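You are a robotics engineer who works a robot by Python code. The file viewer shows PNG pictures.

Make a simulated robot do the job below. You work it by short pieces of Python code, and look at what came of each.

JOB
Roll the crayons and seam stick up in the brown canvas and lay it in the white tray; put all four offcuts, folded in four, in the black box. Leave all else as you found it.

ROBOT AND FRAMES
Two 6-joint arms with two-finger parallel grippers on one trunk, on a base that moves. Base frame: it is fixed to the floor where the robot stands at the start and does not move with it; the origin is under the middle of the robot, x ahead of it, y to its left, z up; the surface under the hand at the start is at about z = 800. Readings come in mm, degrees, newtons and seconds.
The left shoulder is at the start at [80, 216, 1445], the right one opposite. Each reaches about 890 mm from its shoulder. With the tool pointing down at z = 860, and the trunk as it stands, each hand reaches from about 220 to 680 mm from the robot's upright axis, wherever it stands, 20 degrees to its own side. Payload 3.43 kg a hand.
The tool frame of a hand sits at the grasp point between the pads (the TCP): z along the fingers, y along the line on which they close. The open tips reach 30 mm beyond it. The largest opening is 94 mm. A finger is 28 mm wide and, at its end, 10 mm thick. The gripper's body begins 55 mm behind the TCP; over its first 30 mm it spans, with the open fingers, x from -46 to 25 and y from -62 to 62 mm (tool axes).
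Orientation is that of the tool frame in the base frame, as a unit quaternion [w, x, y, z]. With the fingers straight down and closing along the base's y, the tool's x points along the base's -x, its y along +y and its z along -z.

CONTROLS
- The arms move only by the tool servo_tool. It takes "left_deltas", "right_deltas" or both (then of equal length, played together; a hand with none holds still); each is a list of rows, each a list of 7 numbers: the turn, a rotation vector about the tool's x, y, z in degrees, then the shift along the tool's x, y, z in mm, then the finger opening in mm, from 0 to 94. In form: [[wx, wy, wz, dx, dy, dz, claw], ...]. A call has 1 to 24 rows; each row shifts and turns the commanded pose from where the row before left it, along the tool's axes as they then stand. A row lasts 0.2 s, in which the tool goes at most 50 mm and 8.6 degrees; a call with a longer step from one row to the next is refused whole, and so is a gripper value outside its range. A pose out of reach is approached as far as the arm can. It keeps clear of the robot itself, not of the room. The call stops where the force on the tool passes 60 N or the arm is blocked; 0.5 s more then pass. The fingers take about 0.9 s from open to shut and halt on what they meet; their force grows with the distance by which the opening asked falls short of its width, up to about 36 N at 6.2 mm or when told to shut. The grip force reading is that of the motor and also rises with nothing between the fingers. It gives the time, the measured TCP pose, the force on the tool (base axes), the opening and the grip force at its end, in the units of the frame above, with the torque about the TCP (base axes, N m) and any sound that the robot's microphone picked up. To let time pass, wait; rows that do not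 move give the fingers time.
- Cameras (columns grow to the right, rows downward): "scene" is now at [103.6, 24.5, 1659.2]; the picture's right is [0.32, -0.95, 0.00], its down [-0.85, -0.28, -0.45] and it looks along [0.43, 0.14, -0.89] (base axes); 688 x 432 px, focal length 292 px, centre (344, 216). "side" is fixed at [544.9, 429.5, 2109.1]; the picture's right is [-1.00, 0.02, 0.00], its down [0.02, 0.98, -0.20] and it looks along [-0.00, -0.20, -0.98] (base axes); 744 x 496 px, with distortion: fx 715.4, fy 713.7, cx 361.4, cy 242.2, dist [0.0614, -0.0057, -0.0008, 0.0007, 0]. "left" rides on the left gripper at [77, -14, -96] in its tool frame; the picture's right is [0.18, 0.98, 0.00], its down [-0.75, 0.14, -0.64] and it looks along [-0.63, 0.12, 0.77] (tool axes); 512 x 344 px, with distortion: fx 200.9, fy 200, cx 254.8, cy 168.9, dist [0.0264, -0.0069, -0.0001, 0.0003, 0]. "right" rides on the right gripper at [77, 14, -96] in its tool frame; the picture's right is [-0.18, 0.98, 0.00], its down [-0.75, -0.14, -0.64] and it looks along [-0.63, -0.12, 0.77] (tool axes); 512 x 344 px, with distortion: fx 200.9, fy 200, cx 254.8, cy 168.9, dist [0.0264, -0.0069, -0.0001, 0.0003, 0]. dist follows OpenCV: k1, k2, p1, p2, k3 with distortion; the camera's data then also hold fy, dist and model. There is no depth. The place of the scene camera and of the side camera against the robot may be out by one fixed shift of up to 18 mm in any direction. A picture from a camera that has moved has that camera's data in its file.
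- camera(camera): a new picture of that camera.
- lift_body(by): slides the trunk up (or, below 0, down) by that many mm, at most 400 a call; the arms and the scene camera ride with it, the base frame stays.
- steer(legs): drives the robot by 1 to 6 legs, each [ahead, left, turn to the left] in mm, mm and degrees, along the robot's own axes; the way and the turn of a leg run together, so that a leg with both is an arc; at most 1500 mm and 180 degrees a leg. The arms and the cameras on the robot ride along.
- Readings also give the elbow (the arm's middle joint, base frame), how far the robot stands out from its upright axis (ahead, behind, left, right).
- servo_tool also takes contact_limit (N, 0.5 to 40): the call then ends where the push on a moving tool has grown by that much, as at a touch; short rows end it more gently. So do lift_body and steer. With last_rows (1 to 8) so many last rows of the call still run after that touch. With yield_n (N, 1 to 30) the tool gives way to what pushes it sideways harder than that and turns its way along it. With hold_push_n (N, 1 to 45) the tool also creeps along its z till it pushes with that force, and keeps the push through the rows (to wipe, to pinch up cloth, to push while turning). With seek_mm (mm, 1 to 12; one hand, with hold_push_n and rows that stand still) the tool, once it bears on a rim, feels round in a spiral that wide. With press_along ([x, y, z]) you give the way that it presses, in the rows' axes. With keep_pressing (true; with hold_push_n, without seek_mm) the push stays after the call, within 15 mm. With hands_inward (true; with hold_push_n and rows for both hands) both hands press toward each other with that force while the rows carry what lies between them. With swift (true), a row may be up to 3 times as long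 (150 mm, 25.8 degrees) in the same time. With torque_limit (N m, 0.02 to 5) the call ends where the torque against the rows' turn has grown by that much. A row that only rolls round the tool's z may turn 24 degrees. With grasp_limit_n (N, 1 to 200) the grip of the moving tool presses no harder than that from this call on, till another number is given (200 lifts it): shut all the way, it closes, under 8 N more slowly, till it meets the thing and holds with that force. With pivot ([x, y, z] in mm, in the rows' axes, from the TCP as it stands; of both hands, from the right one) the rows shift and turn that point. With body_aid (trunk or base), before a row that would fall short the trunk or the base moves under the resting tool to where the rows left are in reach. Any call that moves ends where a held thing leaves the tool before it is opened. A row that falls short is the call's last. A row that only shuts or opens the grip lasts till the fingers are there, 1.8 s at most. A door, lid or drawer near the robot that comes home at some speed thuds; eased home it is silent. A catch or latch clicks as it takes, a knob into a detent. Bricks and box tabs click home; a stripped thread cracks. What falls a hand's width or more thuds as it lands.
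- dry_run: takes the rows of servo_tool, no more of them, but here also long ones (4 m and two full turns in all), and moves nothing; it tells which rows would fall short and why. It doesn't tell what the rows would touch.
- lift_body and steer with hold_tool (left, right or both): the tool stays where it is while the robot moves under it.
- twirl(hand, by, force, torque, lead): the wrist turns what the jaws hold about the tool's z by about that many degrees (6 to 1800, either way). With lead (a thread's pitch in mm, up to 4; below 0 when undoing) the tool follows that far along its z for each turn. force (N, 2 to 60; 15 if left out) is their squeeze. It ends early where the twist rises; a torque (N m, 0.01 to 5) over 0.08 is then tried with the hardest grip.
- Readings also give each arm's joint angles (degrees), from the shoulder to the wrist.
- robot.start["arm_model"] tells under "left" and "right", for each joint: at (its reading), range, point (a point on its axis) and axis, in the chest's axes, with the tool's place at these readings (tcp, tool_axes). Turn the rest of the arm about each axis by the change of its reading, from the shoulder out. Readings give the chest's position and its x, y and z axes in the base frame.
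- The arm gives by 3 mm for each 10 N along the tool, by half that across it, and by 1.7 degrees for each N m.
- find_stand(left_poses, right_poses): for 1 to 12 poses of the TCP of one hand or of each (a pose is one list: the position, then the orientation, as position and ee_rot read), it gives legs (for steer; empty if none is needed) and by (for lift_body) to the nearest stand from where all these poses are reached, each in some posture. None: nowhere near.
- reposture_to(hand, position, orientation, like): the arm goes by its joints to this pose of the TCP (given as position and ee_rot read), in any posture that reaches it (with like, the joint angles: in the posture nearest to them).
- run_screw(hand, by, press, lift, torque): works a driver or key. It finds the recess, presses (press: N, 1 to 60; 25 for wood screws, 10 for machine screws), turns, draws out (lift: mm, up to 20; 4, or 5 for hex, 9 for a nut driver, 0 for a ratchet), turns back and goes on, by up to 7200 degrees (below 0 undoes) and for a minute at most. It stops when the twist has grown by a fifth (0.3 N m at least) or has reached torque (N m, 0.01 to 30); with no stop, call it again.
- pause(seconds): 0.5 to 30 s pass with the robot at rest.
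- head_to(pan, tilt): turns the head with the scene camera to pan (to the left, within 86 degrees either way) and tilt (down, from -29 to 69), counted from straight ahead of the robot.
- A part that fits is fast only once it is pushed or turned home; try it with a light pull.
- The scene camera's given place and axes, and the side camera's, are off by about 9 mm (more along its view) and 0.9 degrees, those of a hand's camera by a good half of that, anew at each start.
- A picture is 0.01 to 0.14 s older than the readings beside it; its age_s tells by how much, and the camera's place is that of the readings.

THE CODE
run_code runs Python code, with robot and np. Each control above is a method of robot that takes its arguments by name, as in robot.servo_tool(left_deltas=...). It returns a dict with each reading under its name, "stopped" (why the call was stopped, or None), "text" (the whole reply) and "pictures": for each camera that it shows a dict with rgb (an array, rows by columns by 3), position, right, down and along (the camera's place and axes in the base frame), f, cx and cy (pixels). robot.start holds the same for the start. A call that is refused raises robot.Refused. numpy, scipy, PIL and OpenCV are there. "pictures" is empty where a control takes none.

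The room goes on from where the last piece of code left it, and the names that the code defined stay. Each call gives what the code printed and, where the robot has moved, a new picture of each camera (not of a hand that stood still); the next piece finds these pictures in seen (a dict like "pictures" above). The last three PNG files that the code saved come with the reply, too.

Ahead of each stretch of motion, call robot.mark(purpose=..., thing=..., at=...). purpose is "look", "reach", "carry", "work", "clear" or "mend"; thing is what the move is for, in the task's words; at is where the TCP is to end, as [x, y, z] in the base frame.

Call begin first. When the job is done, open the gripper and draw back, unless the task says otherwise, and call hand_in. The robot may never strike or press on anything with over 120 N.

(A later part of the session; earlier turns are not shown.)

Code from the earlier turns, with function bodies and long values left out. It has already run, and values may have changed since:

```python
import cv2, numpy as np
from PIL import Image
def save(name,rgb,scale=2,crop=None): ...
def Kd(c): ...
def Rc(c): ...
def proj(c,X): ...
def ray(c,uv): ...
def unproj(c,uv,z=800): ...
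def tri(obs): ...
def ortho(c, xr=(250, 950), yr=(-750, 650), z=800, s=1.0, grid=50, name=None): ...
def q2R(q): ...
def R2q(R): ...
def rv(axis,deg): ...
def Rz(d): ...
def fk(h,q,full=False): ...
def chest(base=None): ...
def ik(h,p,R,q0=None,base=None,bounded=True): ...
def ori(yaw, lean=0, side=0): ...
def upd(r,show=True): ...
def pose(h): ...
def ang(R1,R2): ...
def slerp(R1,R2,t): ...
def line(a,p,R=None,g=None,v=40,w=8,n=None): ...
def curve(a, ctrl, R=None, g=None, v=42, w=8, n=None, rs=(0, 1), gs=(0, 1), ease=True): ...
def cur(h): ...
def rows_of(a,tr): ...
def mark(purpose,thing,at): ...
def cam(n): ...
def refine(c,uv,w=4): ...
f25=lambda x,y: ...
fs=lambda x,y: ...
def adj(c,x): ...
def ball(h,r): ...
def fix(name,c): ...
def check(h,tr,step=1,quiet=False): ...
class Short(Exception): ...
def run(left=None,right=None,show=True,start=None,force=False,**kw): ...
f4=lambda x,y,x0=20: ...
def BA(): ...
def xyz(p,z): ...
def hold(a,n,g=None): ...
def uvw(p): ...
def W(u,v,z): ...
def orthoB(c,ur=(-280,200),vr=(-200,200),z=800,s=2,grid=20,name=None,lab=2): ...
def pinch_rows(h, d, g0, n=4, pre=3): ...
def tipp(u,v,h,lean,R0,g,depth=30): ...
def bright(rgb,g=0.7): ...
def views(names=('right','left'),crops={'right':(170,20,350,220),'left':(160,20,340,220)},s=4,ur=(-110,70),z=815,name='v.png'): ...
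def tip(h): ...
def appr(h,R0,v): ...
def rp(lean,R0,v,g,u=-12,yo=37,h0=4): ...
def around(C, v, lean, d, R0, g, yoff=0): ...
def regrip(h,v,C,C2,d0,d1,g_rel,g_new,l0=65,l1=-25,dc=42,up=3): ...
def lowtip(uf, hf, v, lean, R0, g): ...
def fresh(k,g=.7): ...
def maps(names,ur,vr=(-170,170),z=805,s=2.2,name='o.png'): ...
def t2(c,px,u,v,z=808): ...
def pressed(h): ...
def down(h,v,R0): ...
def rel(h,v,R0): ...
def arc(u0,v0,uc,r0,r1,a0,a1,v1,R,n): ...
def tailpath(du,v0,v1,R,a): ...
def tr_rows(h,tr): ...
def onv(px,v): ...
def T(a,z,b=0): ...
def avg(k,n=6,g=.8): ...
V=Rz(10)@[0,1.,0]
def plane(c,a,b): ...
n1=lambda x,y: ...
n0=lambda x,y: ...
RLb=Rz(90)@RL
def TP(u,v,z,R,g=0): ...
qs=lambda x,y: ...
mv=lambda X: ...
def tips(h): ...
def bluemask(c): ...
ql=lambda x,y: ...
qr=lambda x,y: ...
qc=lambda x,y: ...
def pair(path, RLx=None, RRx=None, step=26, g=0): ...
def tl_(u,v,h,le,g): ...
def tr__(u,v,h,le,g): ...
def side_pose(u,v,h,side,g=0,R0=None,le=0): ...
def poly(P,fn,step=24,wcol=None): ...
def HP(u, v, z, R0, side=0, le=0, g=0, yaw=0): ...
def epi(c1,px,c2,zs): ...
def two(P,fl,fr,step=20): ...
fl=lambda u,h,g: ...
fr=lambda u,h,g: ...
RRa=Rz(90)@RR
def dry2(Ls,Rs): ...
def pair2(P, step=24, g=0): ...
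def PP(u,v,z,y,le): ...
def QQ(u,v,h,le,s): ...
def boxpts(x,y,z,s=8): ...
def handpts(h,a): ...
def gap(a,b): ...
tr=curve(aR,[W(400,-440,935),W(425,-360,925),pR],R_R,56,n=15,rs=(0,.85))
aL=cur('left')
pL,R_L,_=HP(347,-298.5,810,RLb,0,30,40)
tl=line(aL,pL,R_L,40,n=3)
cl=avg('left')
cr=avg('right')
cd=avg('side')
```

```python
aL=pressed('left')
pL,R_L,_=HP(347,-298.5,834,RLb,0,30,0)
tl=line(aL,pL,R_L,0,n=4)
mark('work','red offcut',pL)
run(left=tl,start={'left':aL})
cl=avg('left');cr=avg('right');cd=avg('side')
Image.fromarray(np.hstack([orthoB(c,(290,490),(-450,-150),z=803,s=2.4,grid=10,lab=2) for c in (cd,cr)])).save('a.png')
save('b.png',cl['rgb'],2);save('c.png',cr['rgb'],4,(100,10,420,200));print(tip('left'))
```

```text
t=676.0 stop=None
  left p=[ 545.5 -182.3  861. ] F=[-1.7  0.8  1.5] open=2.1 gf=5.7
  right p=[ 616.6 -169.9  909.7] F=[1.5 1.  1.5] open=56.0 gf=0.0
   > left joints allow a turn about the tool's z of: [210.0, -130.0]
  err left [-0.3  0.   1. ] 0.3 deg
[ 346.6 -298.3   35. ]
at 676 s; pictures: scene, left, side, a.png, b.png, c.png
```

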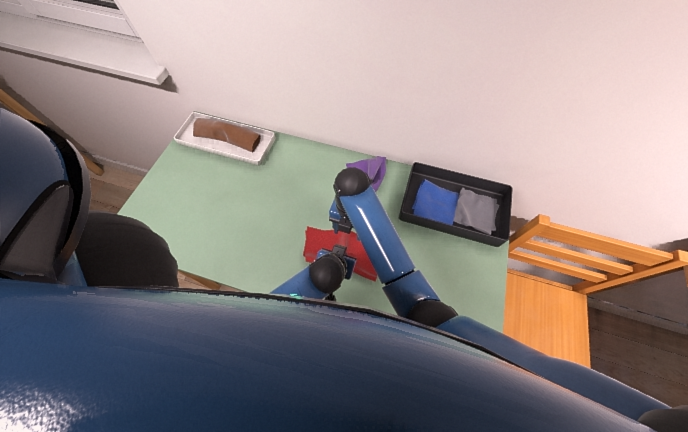

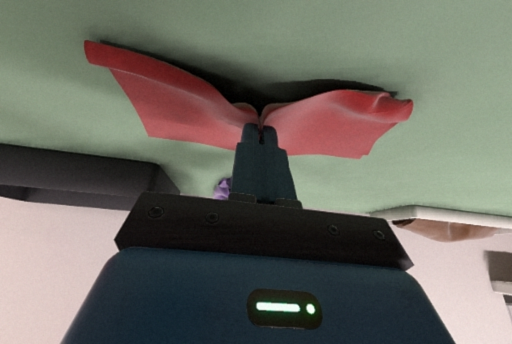

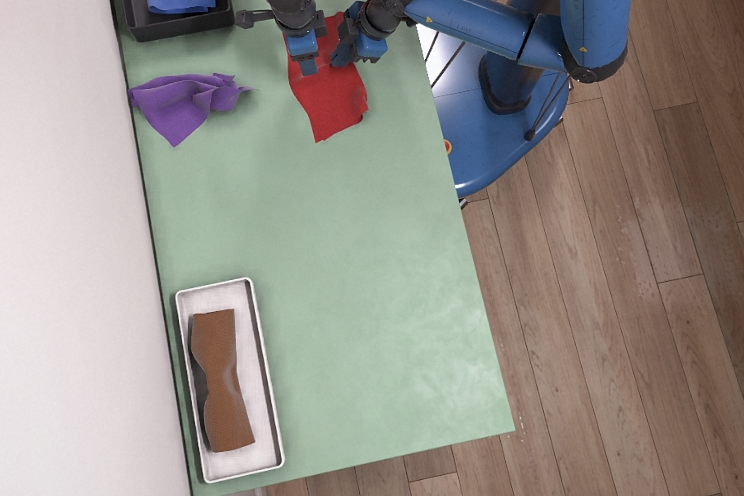

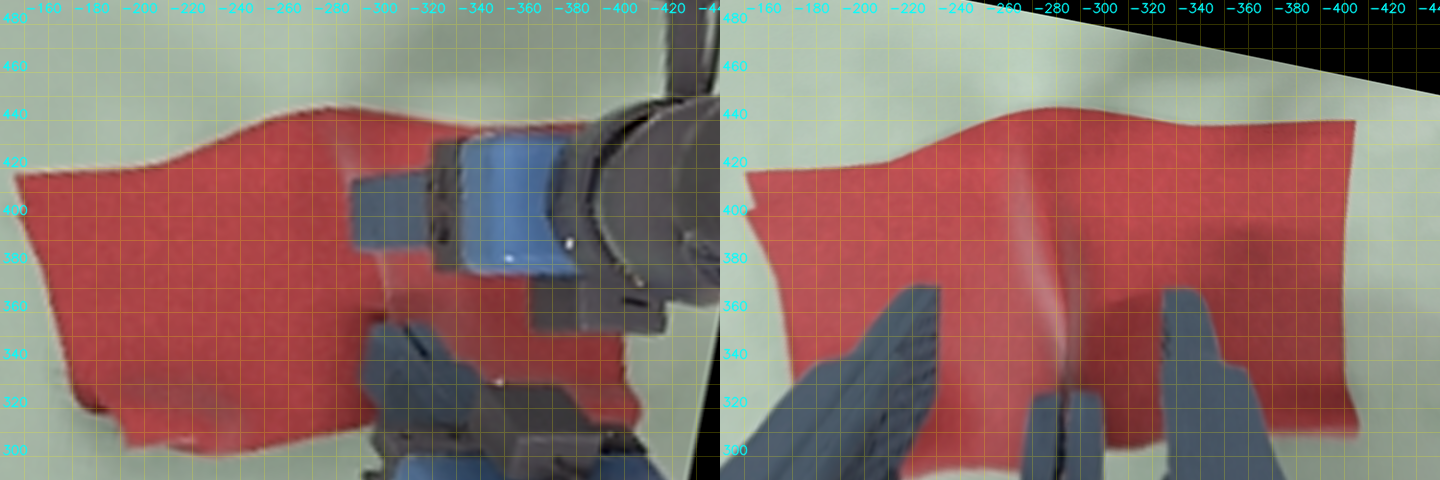

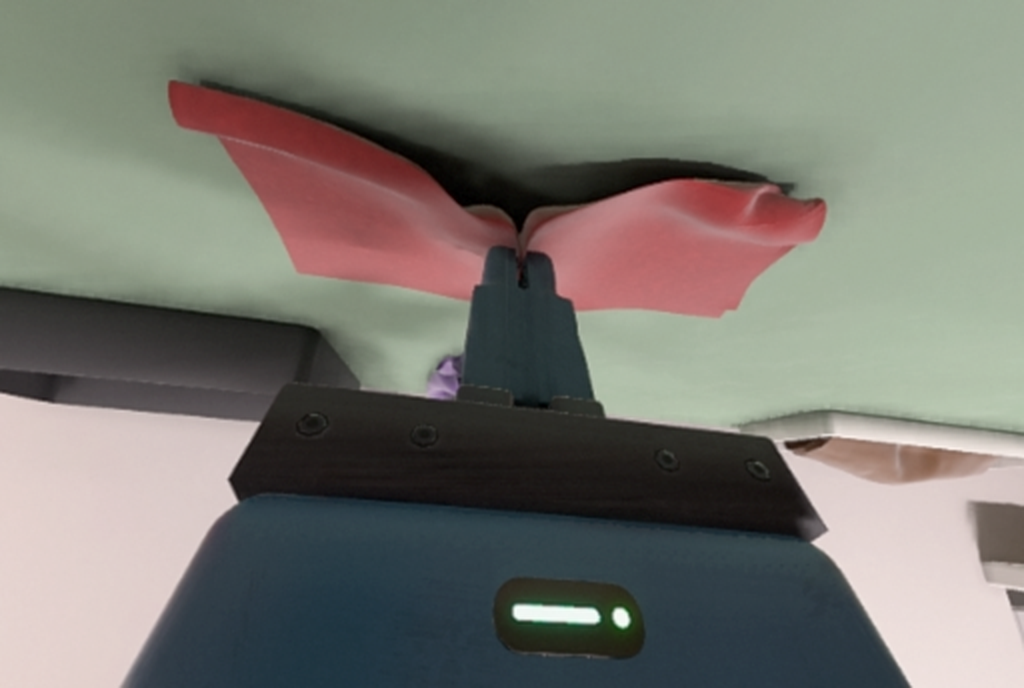

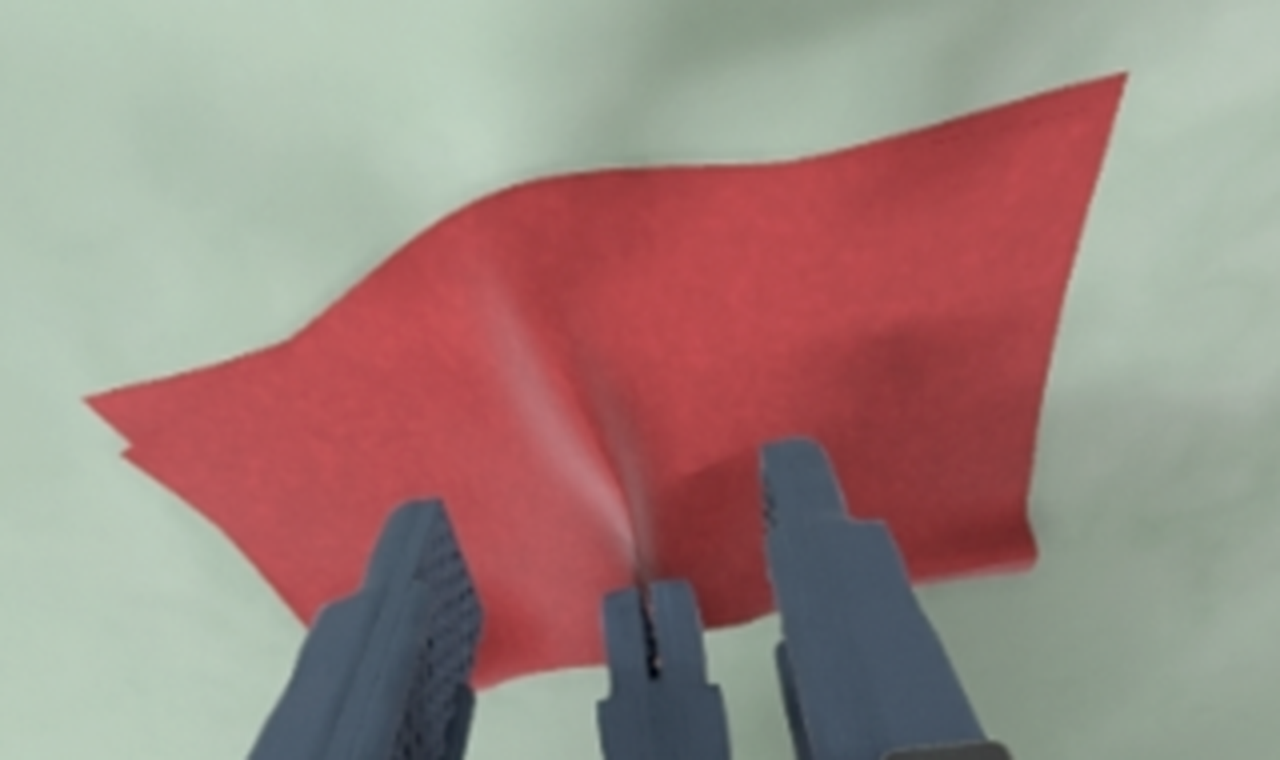

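```python
aR=cur('right')
pR,R_R,_=HP(396,-291,804,RRa,0,-3,56,yaw=4)
tr=curve(aR,[pR+[0,0,40],pR],R_R,56,n=5)
print([round(gap(cur('left'),b)) for b in tr]);check('right',tr)
mark('reach','red offcut',pR)
run(right=tr,show=False)
mark('work','red offcut',pR)
run(right=pinch_rows('right',[0,0,0],56,n=5),hold_push_n=5)
cl=avg('left');cr=avg('right');cd=avg('side')
Image.fromarray(np.hstack([orthoB(c,(290,490),(-450,-150),z=803,s=2.4,grid=10,lab=2) for c in (cd,cr)])).save('a.png')
save('b.png',cl['rgb'],2);save('c.png',cr['rgb'],4,(100,10,420,200));print(tip('right'))
```

```text
[25, 14, 11, 10, 9]
check right n 5 err 0.0 jump 4 end [ -45.    19.4   66.7    2.   -88.4 -139. ] J6min -101 J4min 67
t=686.0 stop=None
  left p=[ 545.2 -182.4  860.7] F=[-1.7  0.9  1.5] open=2.1 gf=5.7
  right p=[ 609.  -162.9  832. ] F=[-0.6  0.4  4.7] open=3.0 gf=4.4
   > right joints allow a turn about the tool's z of: [310.0, -30.0]
  err right [ 0.   0.6 -1.2] 0.3 deg
[ 396.4 -290.4    2. ]
at 686 s; pictures: scene, right, side, a.png, b.png, c.png
```

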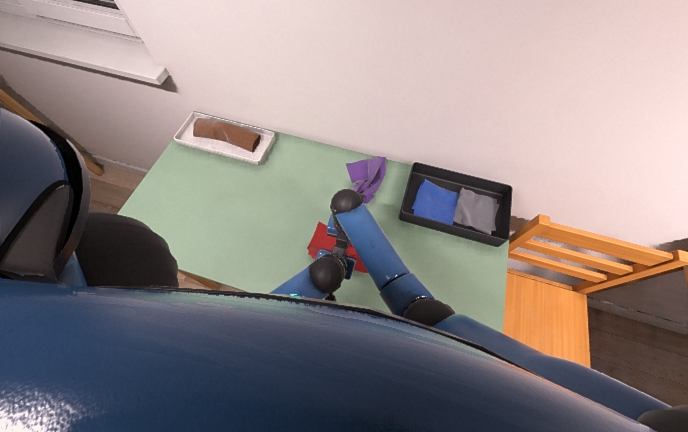

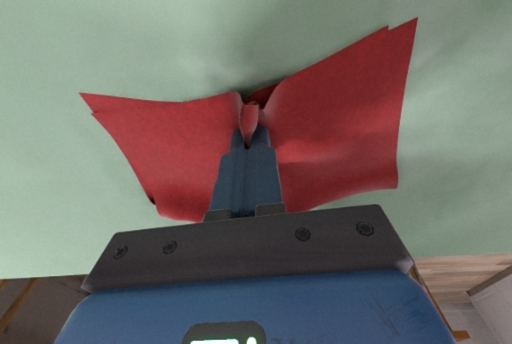

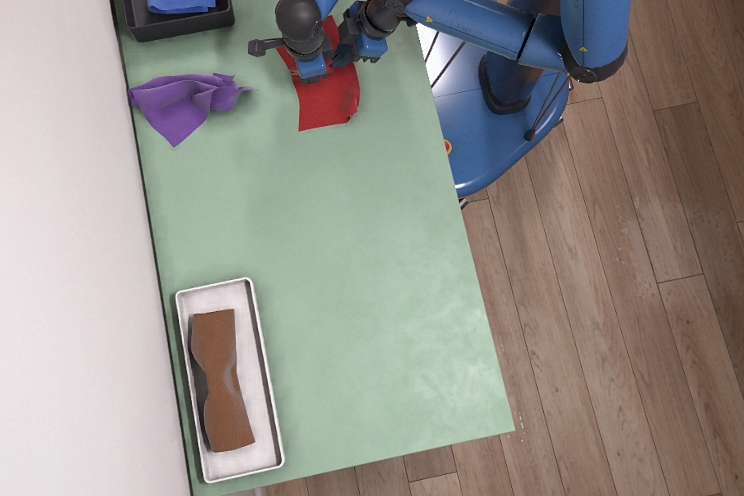

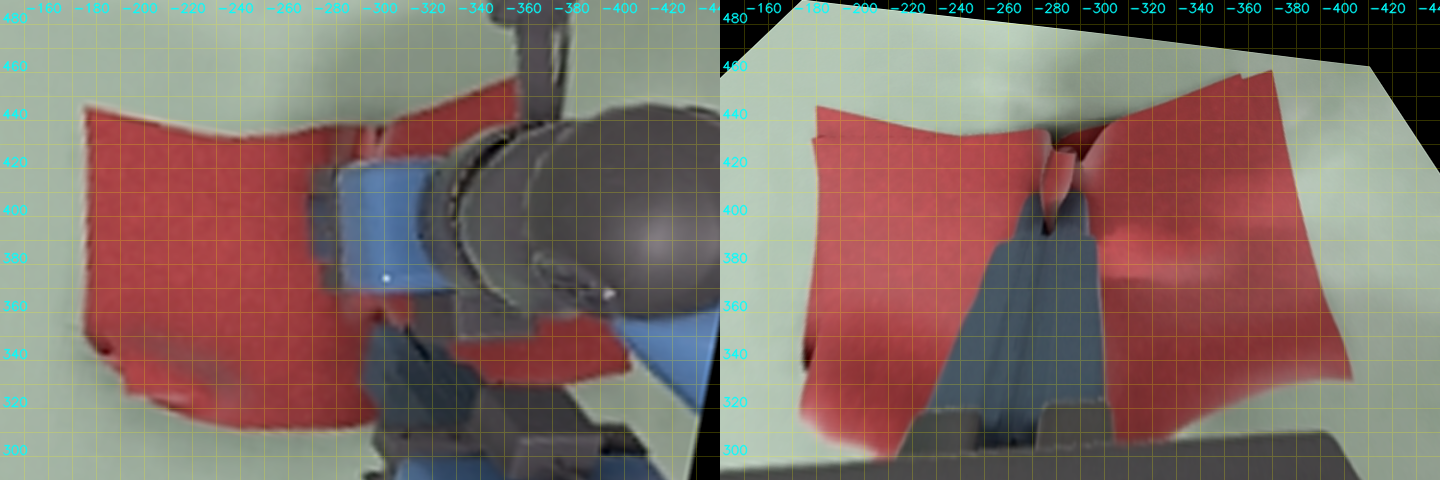

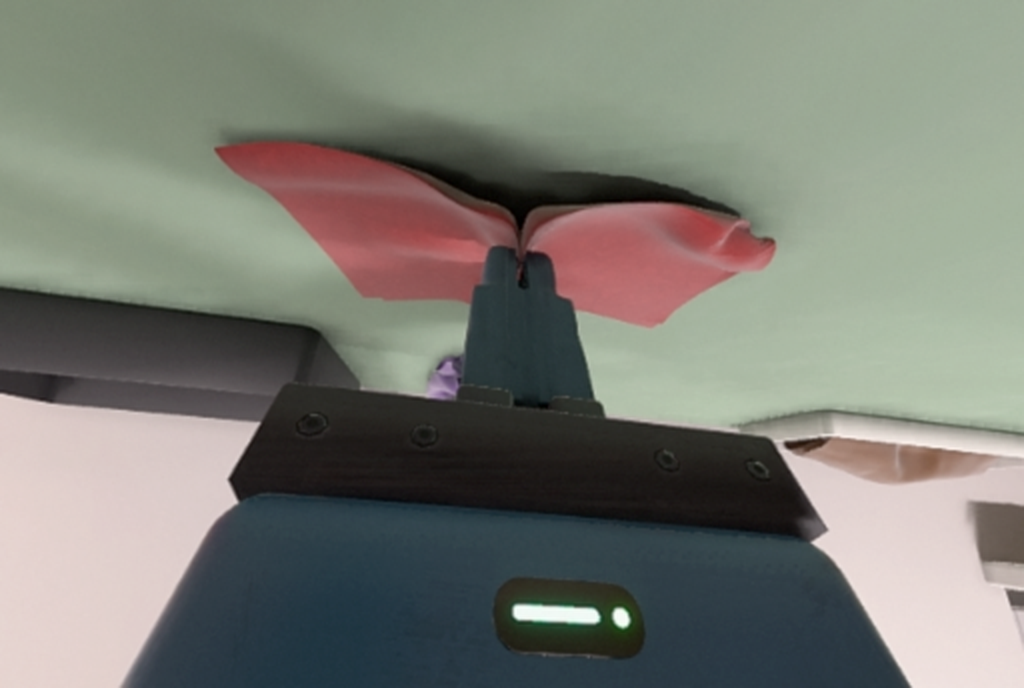

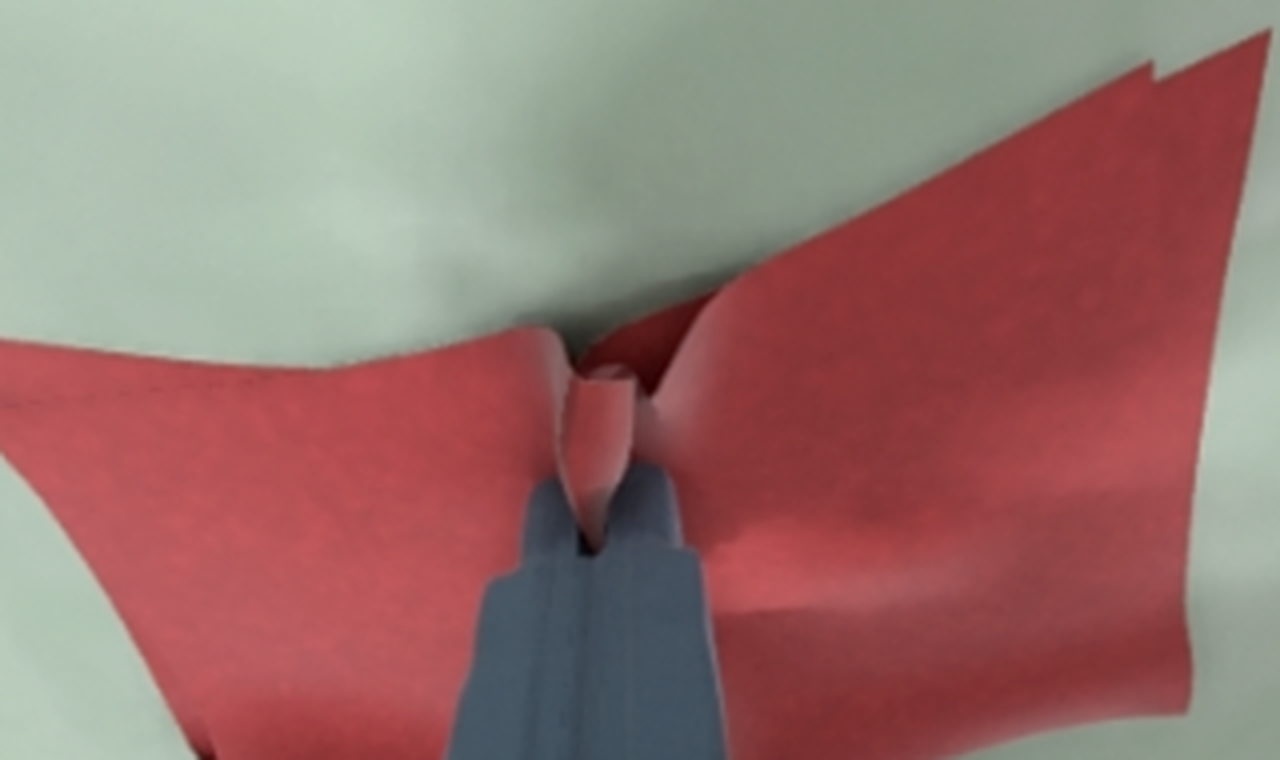

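```python
aL=cur('left');aR=pressed('right')
tl=line(aL,aL[0]+[0,0,38],None,0,n=5);tr=line(aR,cur('right')[0]+[0,0,44],None,0,n=5)
mark('work','red offcut',tr[-1][0])
run(left=tl,right=tr,start={'right':aR})
cl=avg('left');cr=avg('right');cd=avg('side')
save('a.png',cd['rgb'],6,(250,0,420,160))
save('b.png',cl['rgb'],2);save('c.png',cr['rgb'],4,(100,10,420,200));print(tip('right'),tip('left'))
```

```text
t=687.5 stop=None
  left p=[ 545.8 -182.8  898.9] F=[-3.1  1.   1.5] open=2.1 gf=5.5
  right p=[ 608.9 -163.7  874.9] F=[ 0.2  0.7 -1.8] open=2.9 gf=4.1
   > left joints allow a turn about the tool's z of: [170.0, -100.0]
   > right joints allow a turn about the tool's z of: [310.0, -30.0]
  err left [ 0.6 -0.4  0.2] 0.0 deg
  err right [-0.1 -0.8 -1.1] 0.3 deg
[ 396.  -291.2   44.9] [ 346.8 -298.9   72.9]
at 688 s; pictures: scene, right, left, side, a.png, b.png, c.png
```

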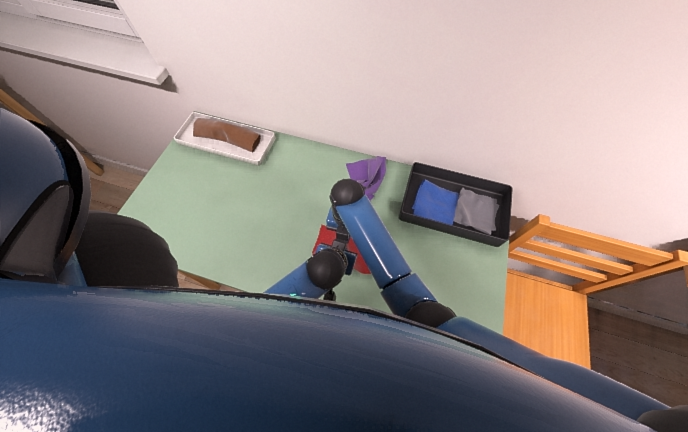

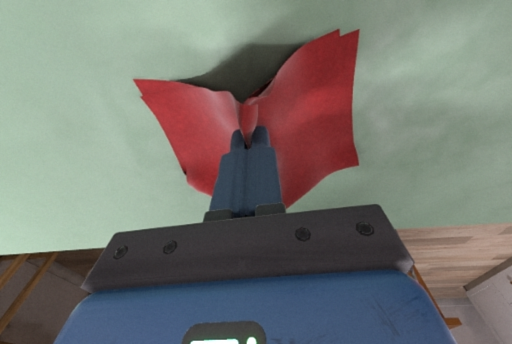

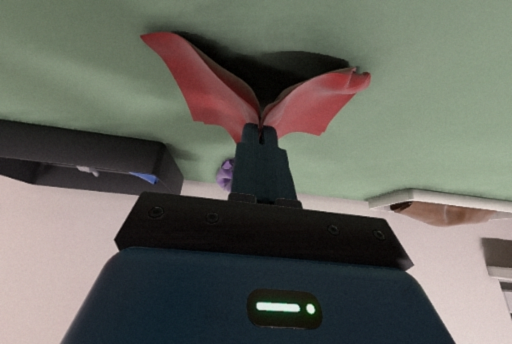

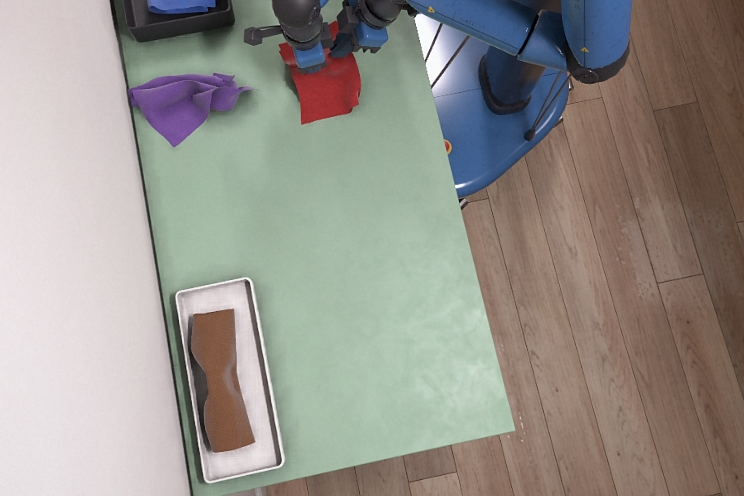

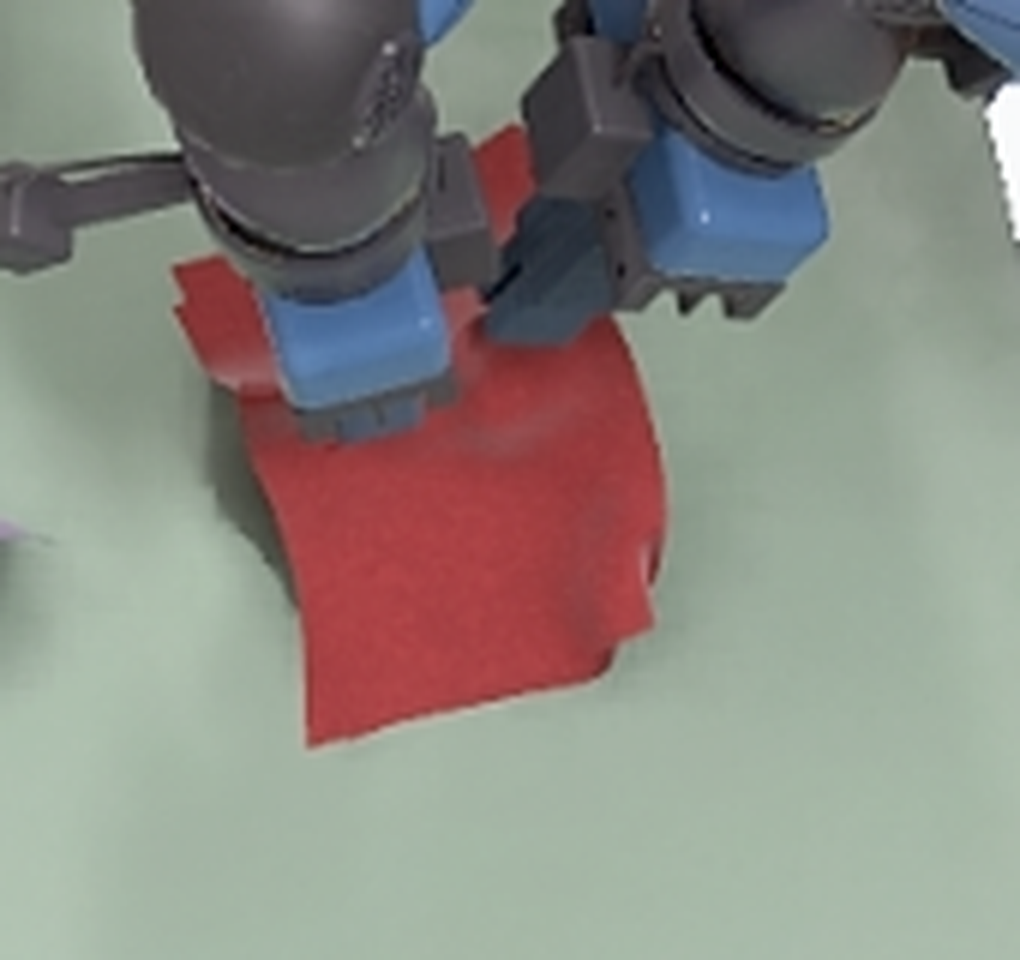

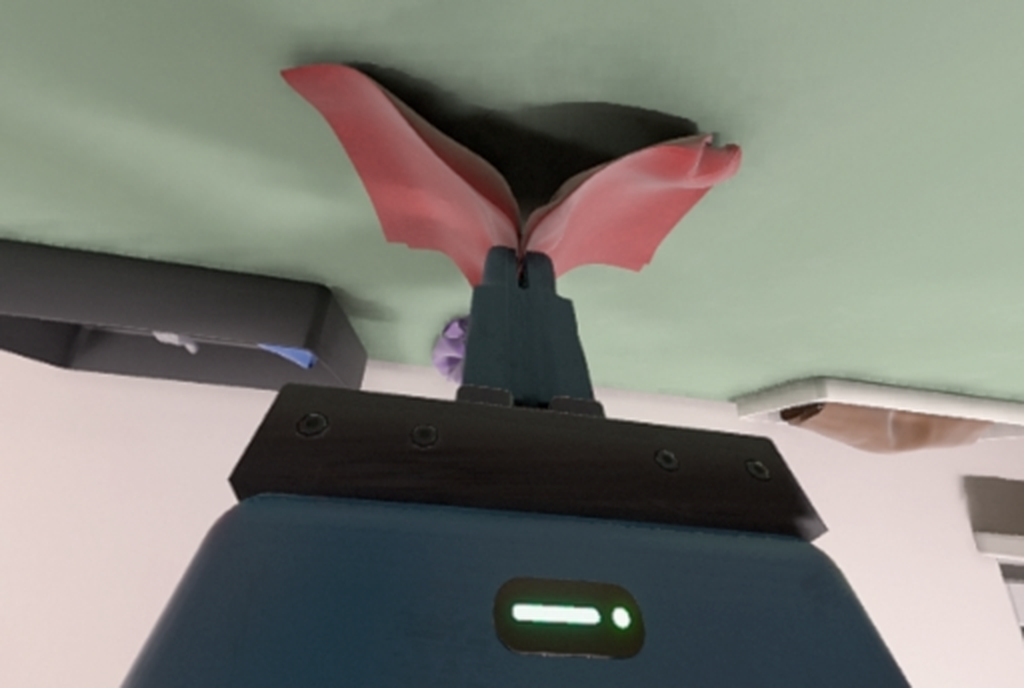

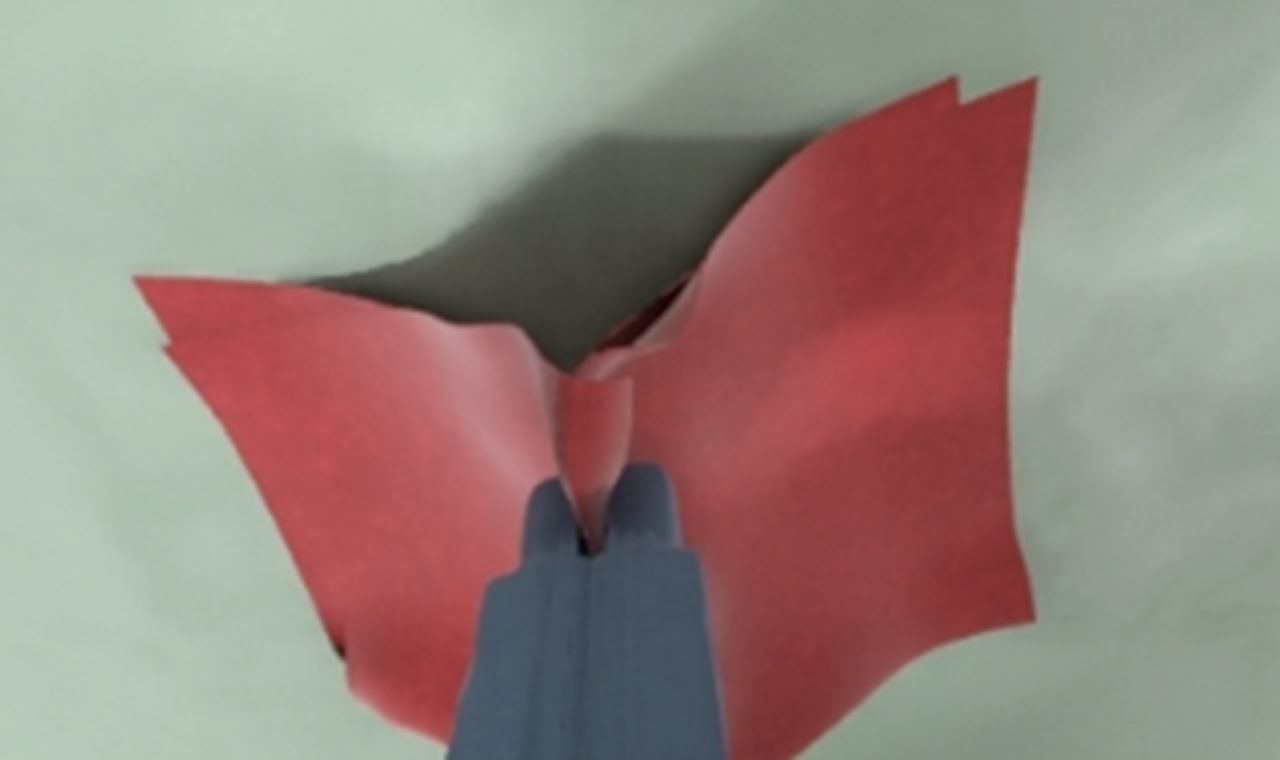

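```python
aL=cur('left');aR=cur('right')
pL,R_L,_=HP(318,-205,925,RLb,0,28,22)
tl=hold(aL,3,22)+curve(aL[:2]+(22,),[aL[0]-40*aL[1][:,2],aL[0]-50*aL[1][:,2]+30*V,pL],R_L,22,n=6)
print([round(gap(a,aR)) for a in tl]);check('left',tl)
P=[(396,-291,845,94,-3),(398,-293,900,94,0),(410,-305,950,88,4),(470,-380,990,58,14),(570,-480,995,20,28),(660,-520,975,2,38),(690,-522,940,0,40)]
tr=poly(P,PP,step=30,wcol=[3,4])
check('right',tr);print([round(gap(tl[-1],b)) for b in tr])
print(robot.dry_run(right_deltas=rows_of(aR,tr))['text'])
```

```text
[8, 8, 8, 16, 20, 19, 18, 19, 20]
check left n 9 err 0.0 jump 9 end [ -5.8 -36.6 136.7  -2.8 -72.2   5.8] J6min -75 J4min 122
check right n 23 err 0.0 jump 7 end [-12.2  19.3  81.6  -9.  -61.8 -76.2] J6min -111 J4min 82
[30, 30, 36, 46, 59, 74, 90, 106, 123, 140, 156, 172, 186, 199, 210, 221, 232, 246, 258, 271, 285, 287, 284]
every row is in reach
at 688 s; pictures: scene, side
```

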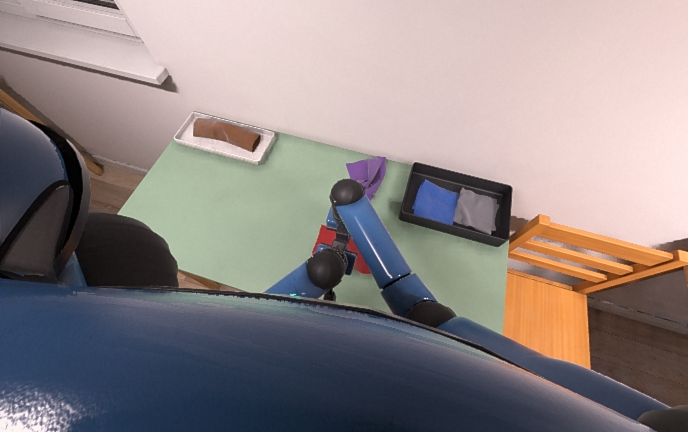

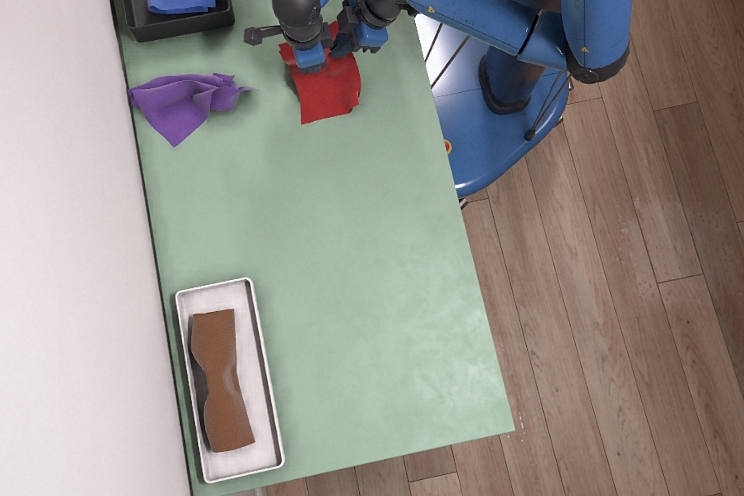

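```python
mark('clear','red offcut',tl[-1][0])
run(left=tl,show=False)
P=[(396,-291,845,94,-3),(398,-293,900,94,0),(410,-305,950,88,4),(470,-380,990,58,14),(570,-480,995,20,28),(655,-518,978,2,38),(680,-522,950,0,40)]
tr=poly(P,PP,step=28,wcol=[3,4])
mark('carry','red offcut',tr[-1][0])
run(right=tr)
cl=avg('left');cr=avg('right');cd=avg('side');cs=avg('scene')
save('a.png',cs['rgb'],5,(380,120,560,270))
save('b.png',cl['rgb'],2);save('c.png',cr['rgb'],2);print(tip('right'),tip('left'))
```

```text
t=695.3 stop=None
  left p=[501.  -95.  950.7] F=[-2.4  0.8  2.6] open=22.0 gf=0.0
  right p=[ 909.  -345.2  972.7] F=[ 0.4 -1.6  0.8] open=2.9 gf=4.1
   > right joints allow a turn about the tool's z of: [240.0, -90.0]
  err right [ 0.7  0.1 -0.3] 0.2 deg
[ 680.6 -522.   149.7] [ 317.4 -204.7  124.3]
at 696 s; pictures: scene, right, left, side, a.png, b.png, c.png
```

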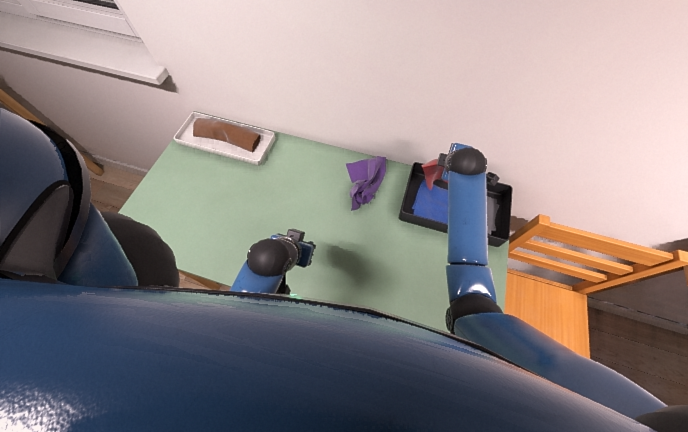

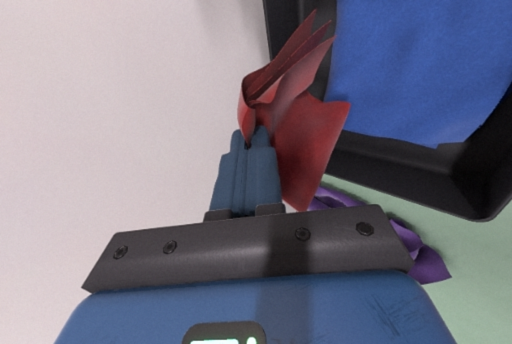

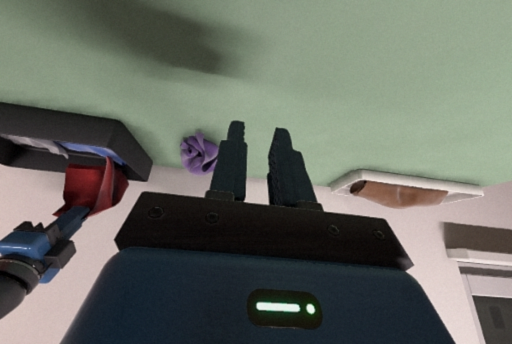

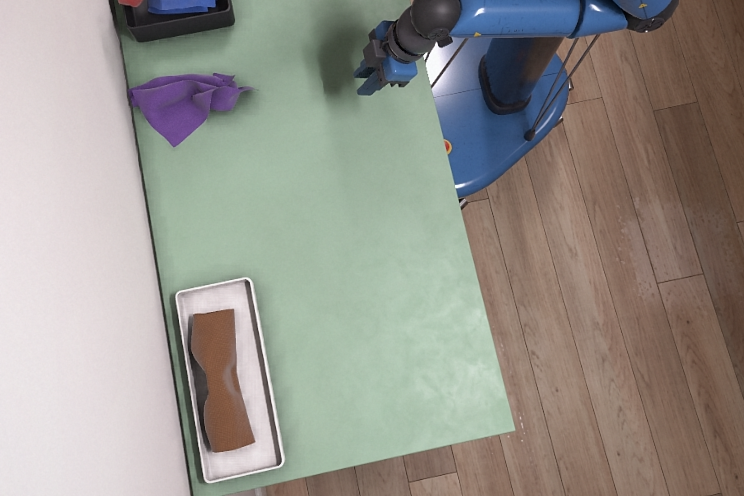

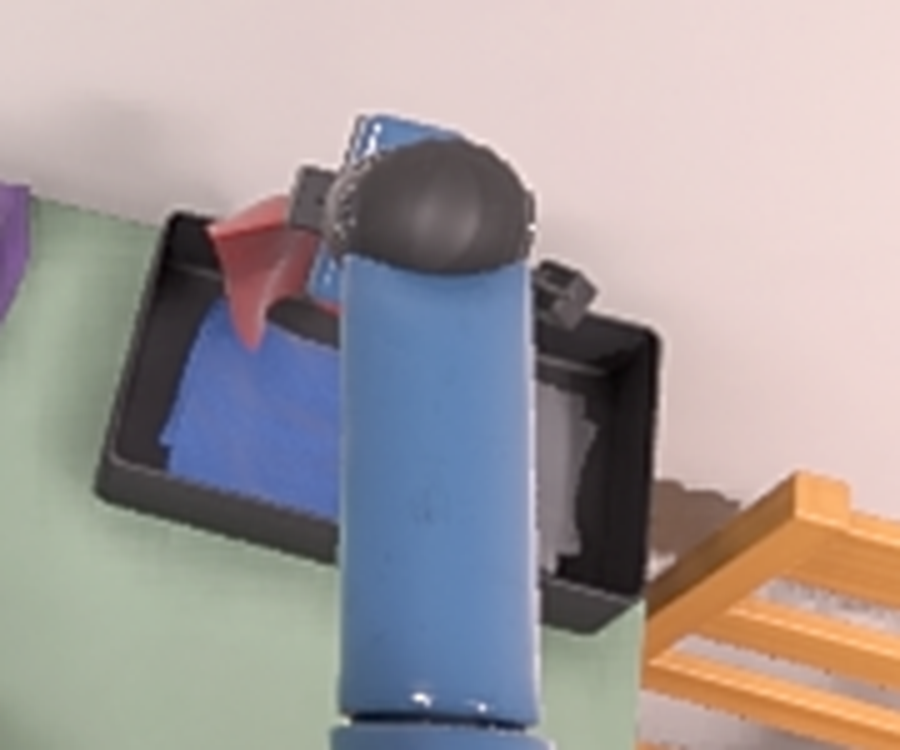

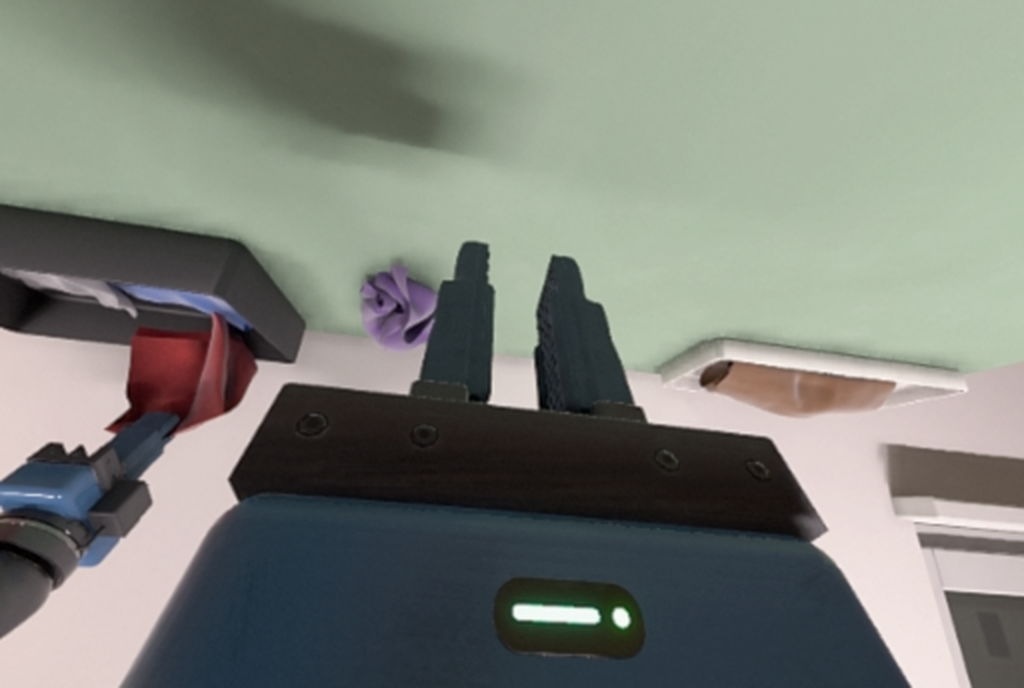

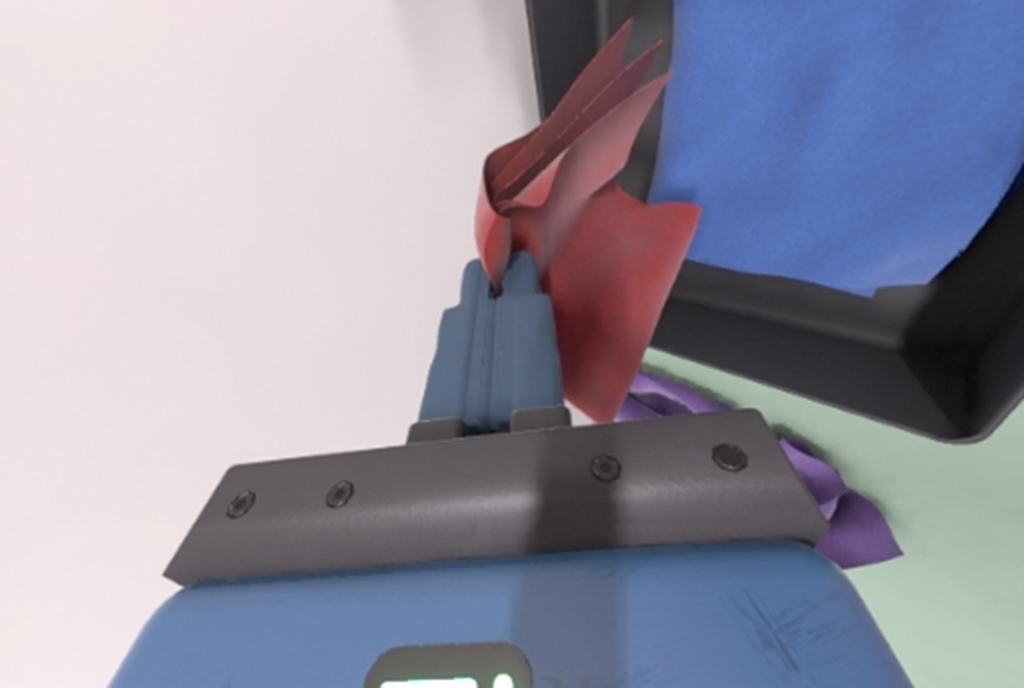

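```python
for nm,obs in (('A',[(cr,(350,103.5)),(cs,(431,190)),(cl,(109,156.5))]),('B',[(cs,(422,165.6)),(cl,(128,184))]),('B2',[(cr,(306,211)),(cs,(422,165.6)),(cl,(128,184))]),('C',[(cr,(334,36)),(cl,(68,163.5))])):
    X,e=tri(obs);print(nm,uvw(X),e)
save('a.png',cl['rgb'],9,(30,130,160,240));save('b.png',cs['rgb'],12,(405,140,465,205));save('c.png',cd['rgb'],10,(100,0,180,50))
```

```text
A [[ 654.5 -503.1  826.5]] [array([-2.1,  0.2]), array([-1.3, -0.7]), array([-2.8, -1.2])]
B [[ 699.2 -457.6  877.2]] [array([0.3, 0.3]), array([0.5, 0.3])]
B2 [[ 656.8 -440.2  909.7]] [array([  1.1, -16.9]), array([-5.5,  3.2]), array([-3.5,  9.8])]
C [[ 659.7 -571.1  856.5]] [array([ 1.7, -2. ]), array([0.7, 0.5])]
at 696 s; pictures: a.png, b.png, c.png
```

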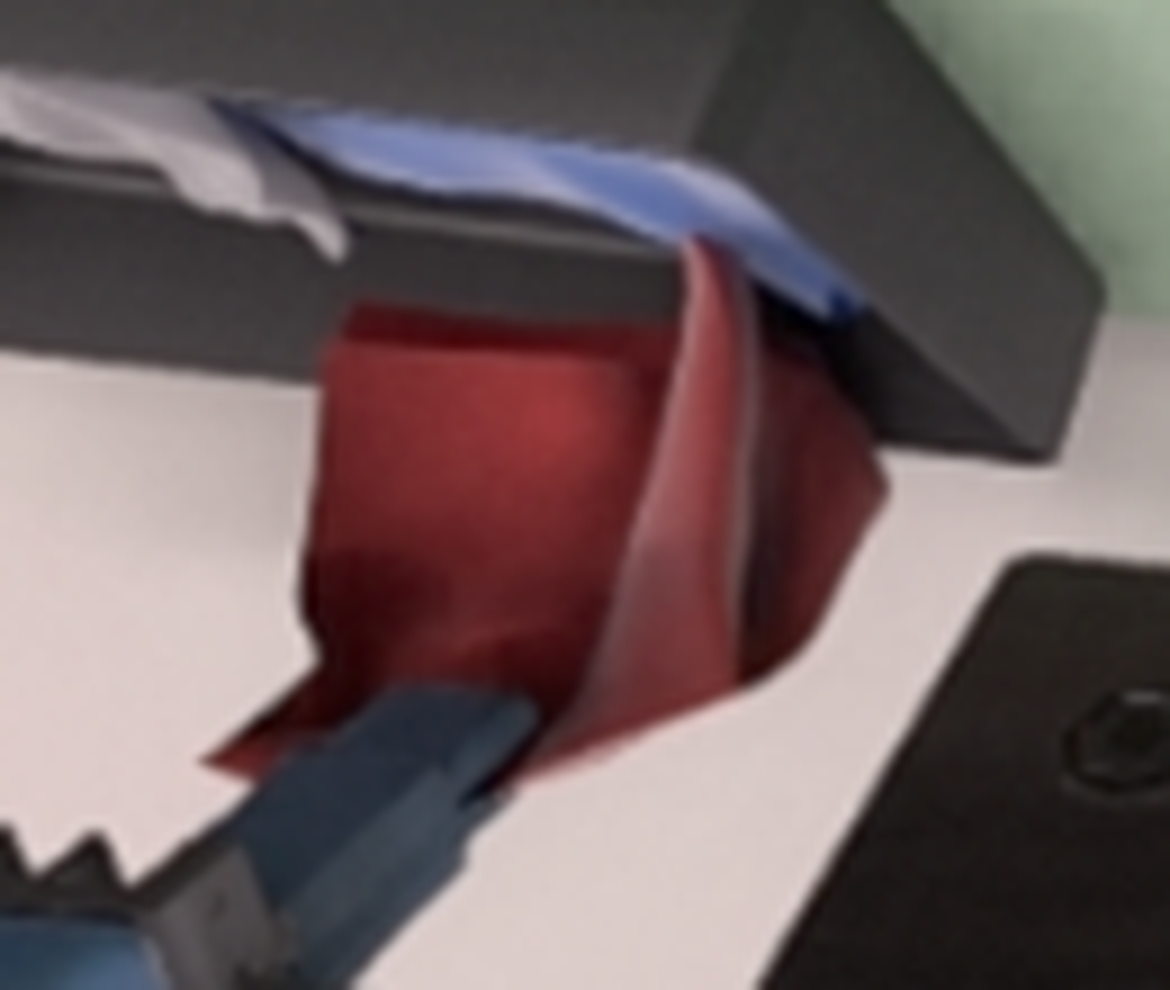

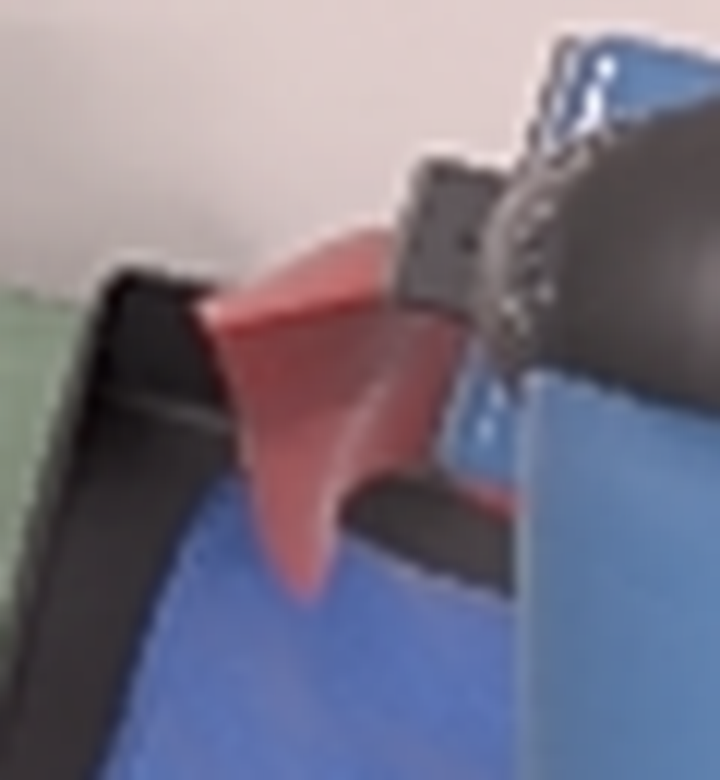

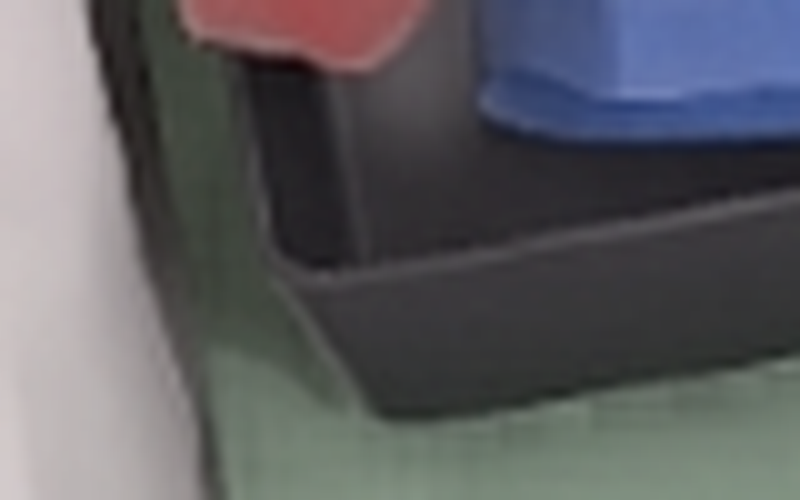

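```python
for nm,obs in (('apex',[(cs,(422,165.6)),(cl,(112,206.7))]),('apex3',[(cs,(422,165.6)),(cl,(112,206.7)),(cr,(306,211))]),('apex2',[(cs,(422,165.6)),(cr,(306,211))]),('side',[(cs,(422,165.6)),(cd,(136,7))]),('side2',[(cl,(128.5,184.3)),(cd,(120,3))]),('side3',[(cl,(128.5,184.3)),(cd,(136,7))])):
    X,e=tri(obs);print(nm,uvw(X),e)
save('a.png',cr['rgb'],5,(210,0,400,230))
```

```text
apex [[ 648.2 -451.4  941.1]] [array([0., 0.]), array([0., 0.])]
apex3 [[ 645.3 -451.3  940.3]] [array([-0.3,  1. ]), array([-0.4, -0.6]), array([-4.5,  1.5])]
apex2 [[ 645.1 -451.7  939.5]] [array([-0.2,  1.2]), array([-3.9,  0.6])]
side [[ 697.  -455.5  879.6]] [array([-0.3,  0.2]), array([-0.5, -0.5])]
side2 [[ 726.1 -471.3  871.3]] [array([-0.7,  0.2]), array([0. , 0.8])]
side3 [[ 696.5 -456.1  877.8]] [array([ 0.2, -0. ]), array([-0. , -0.3])]
at 696 s; pictures: a.png
```

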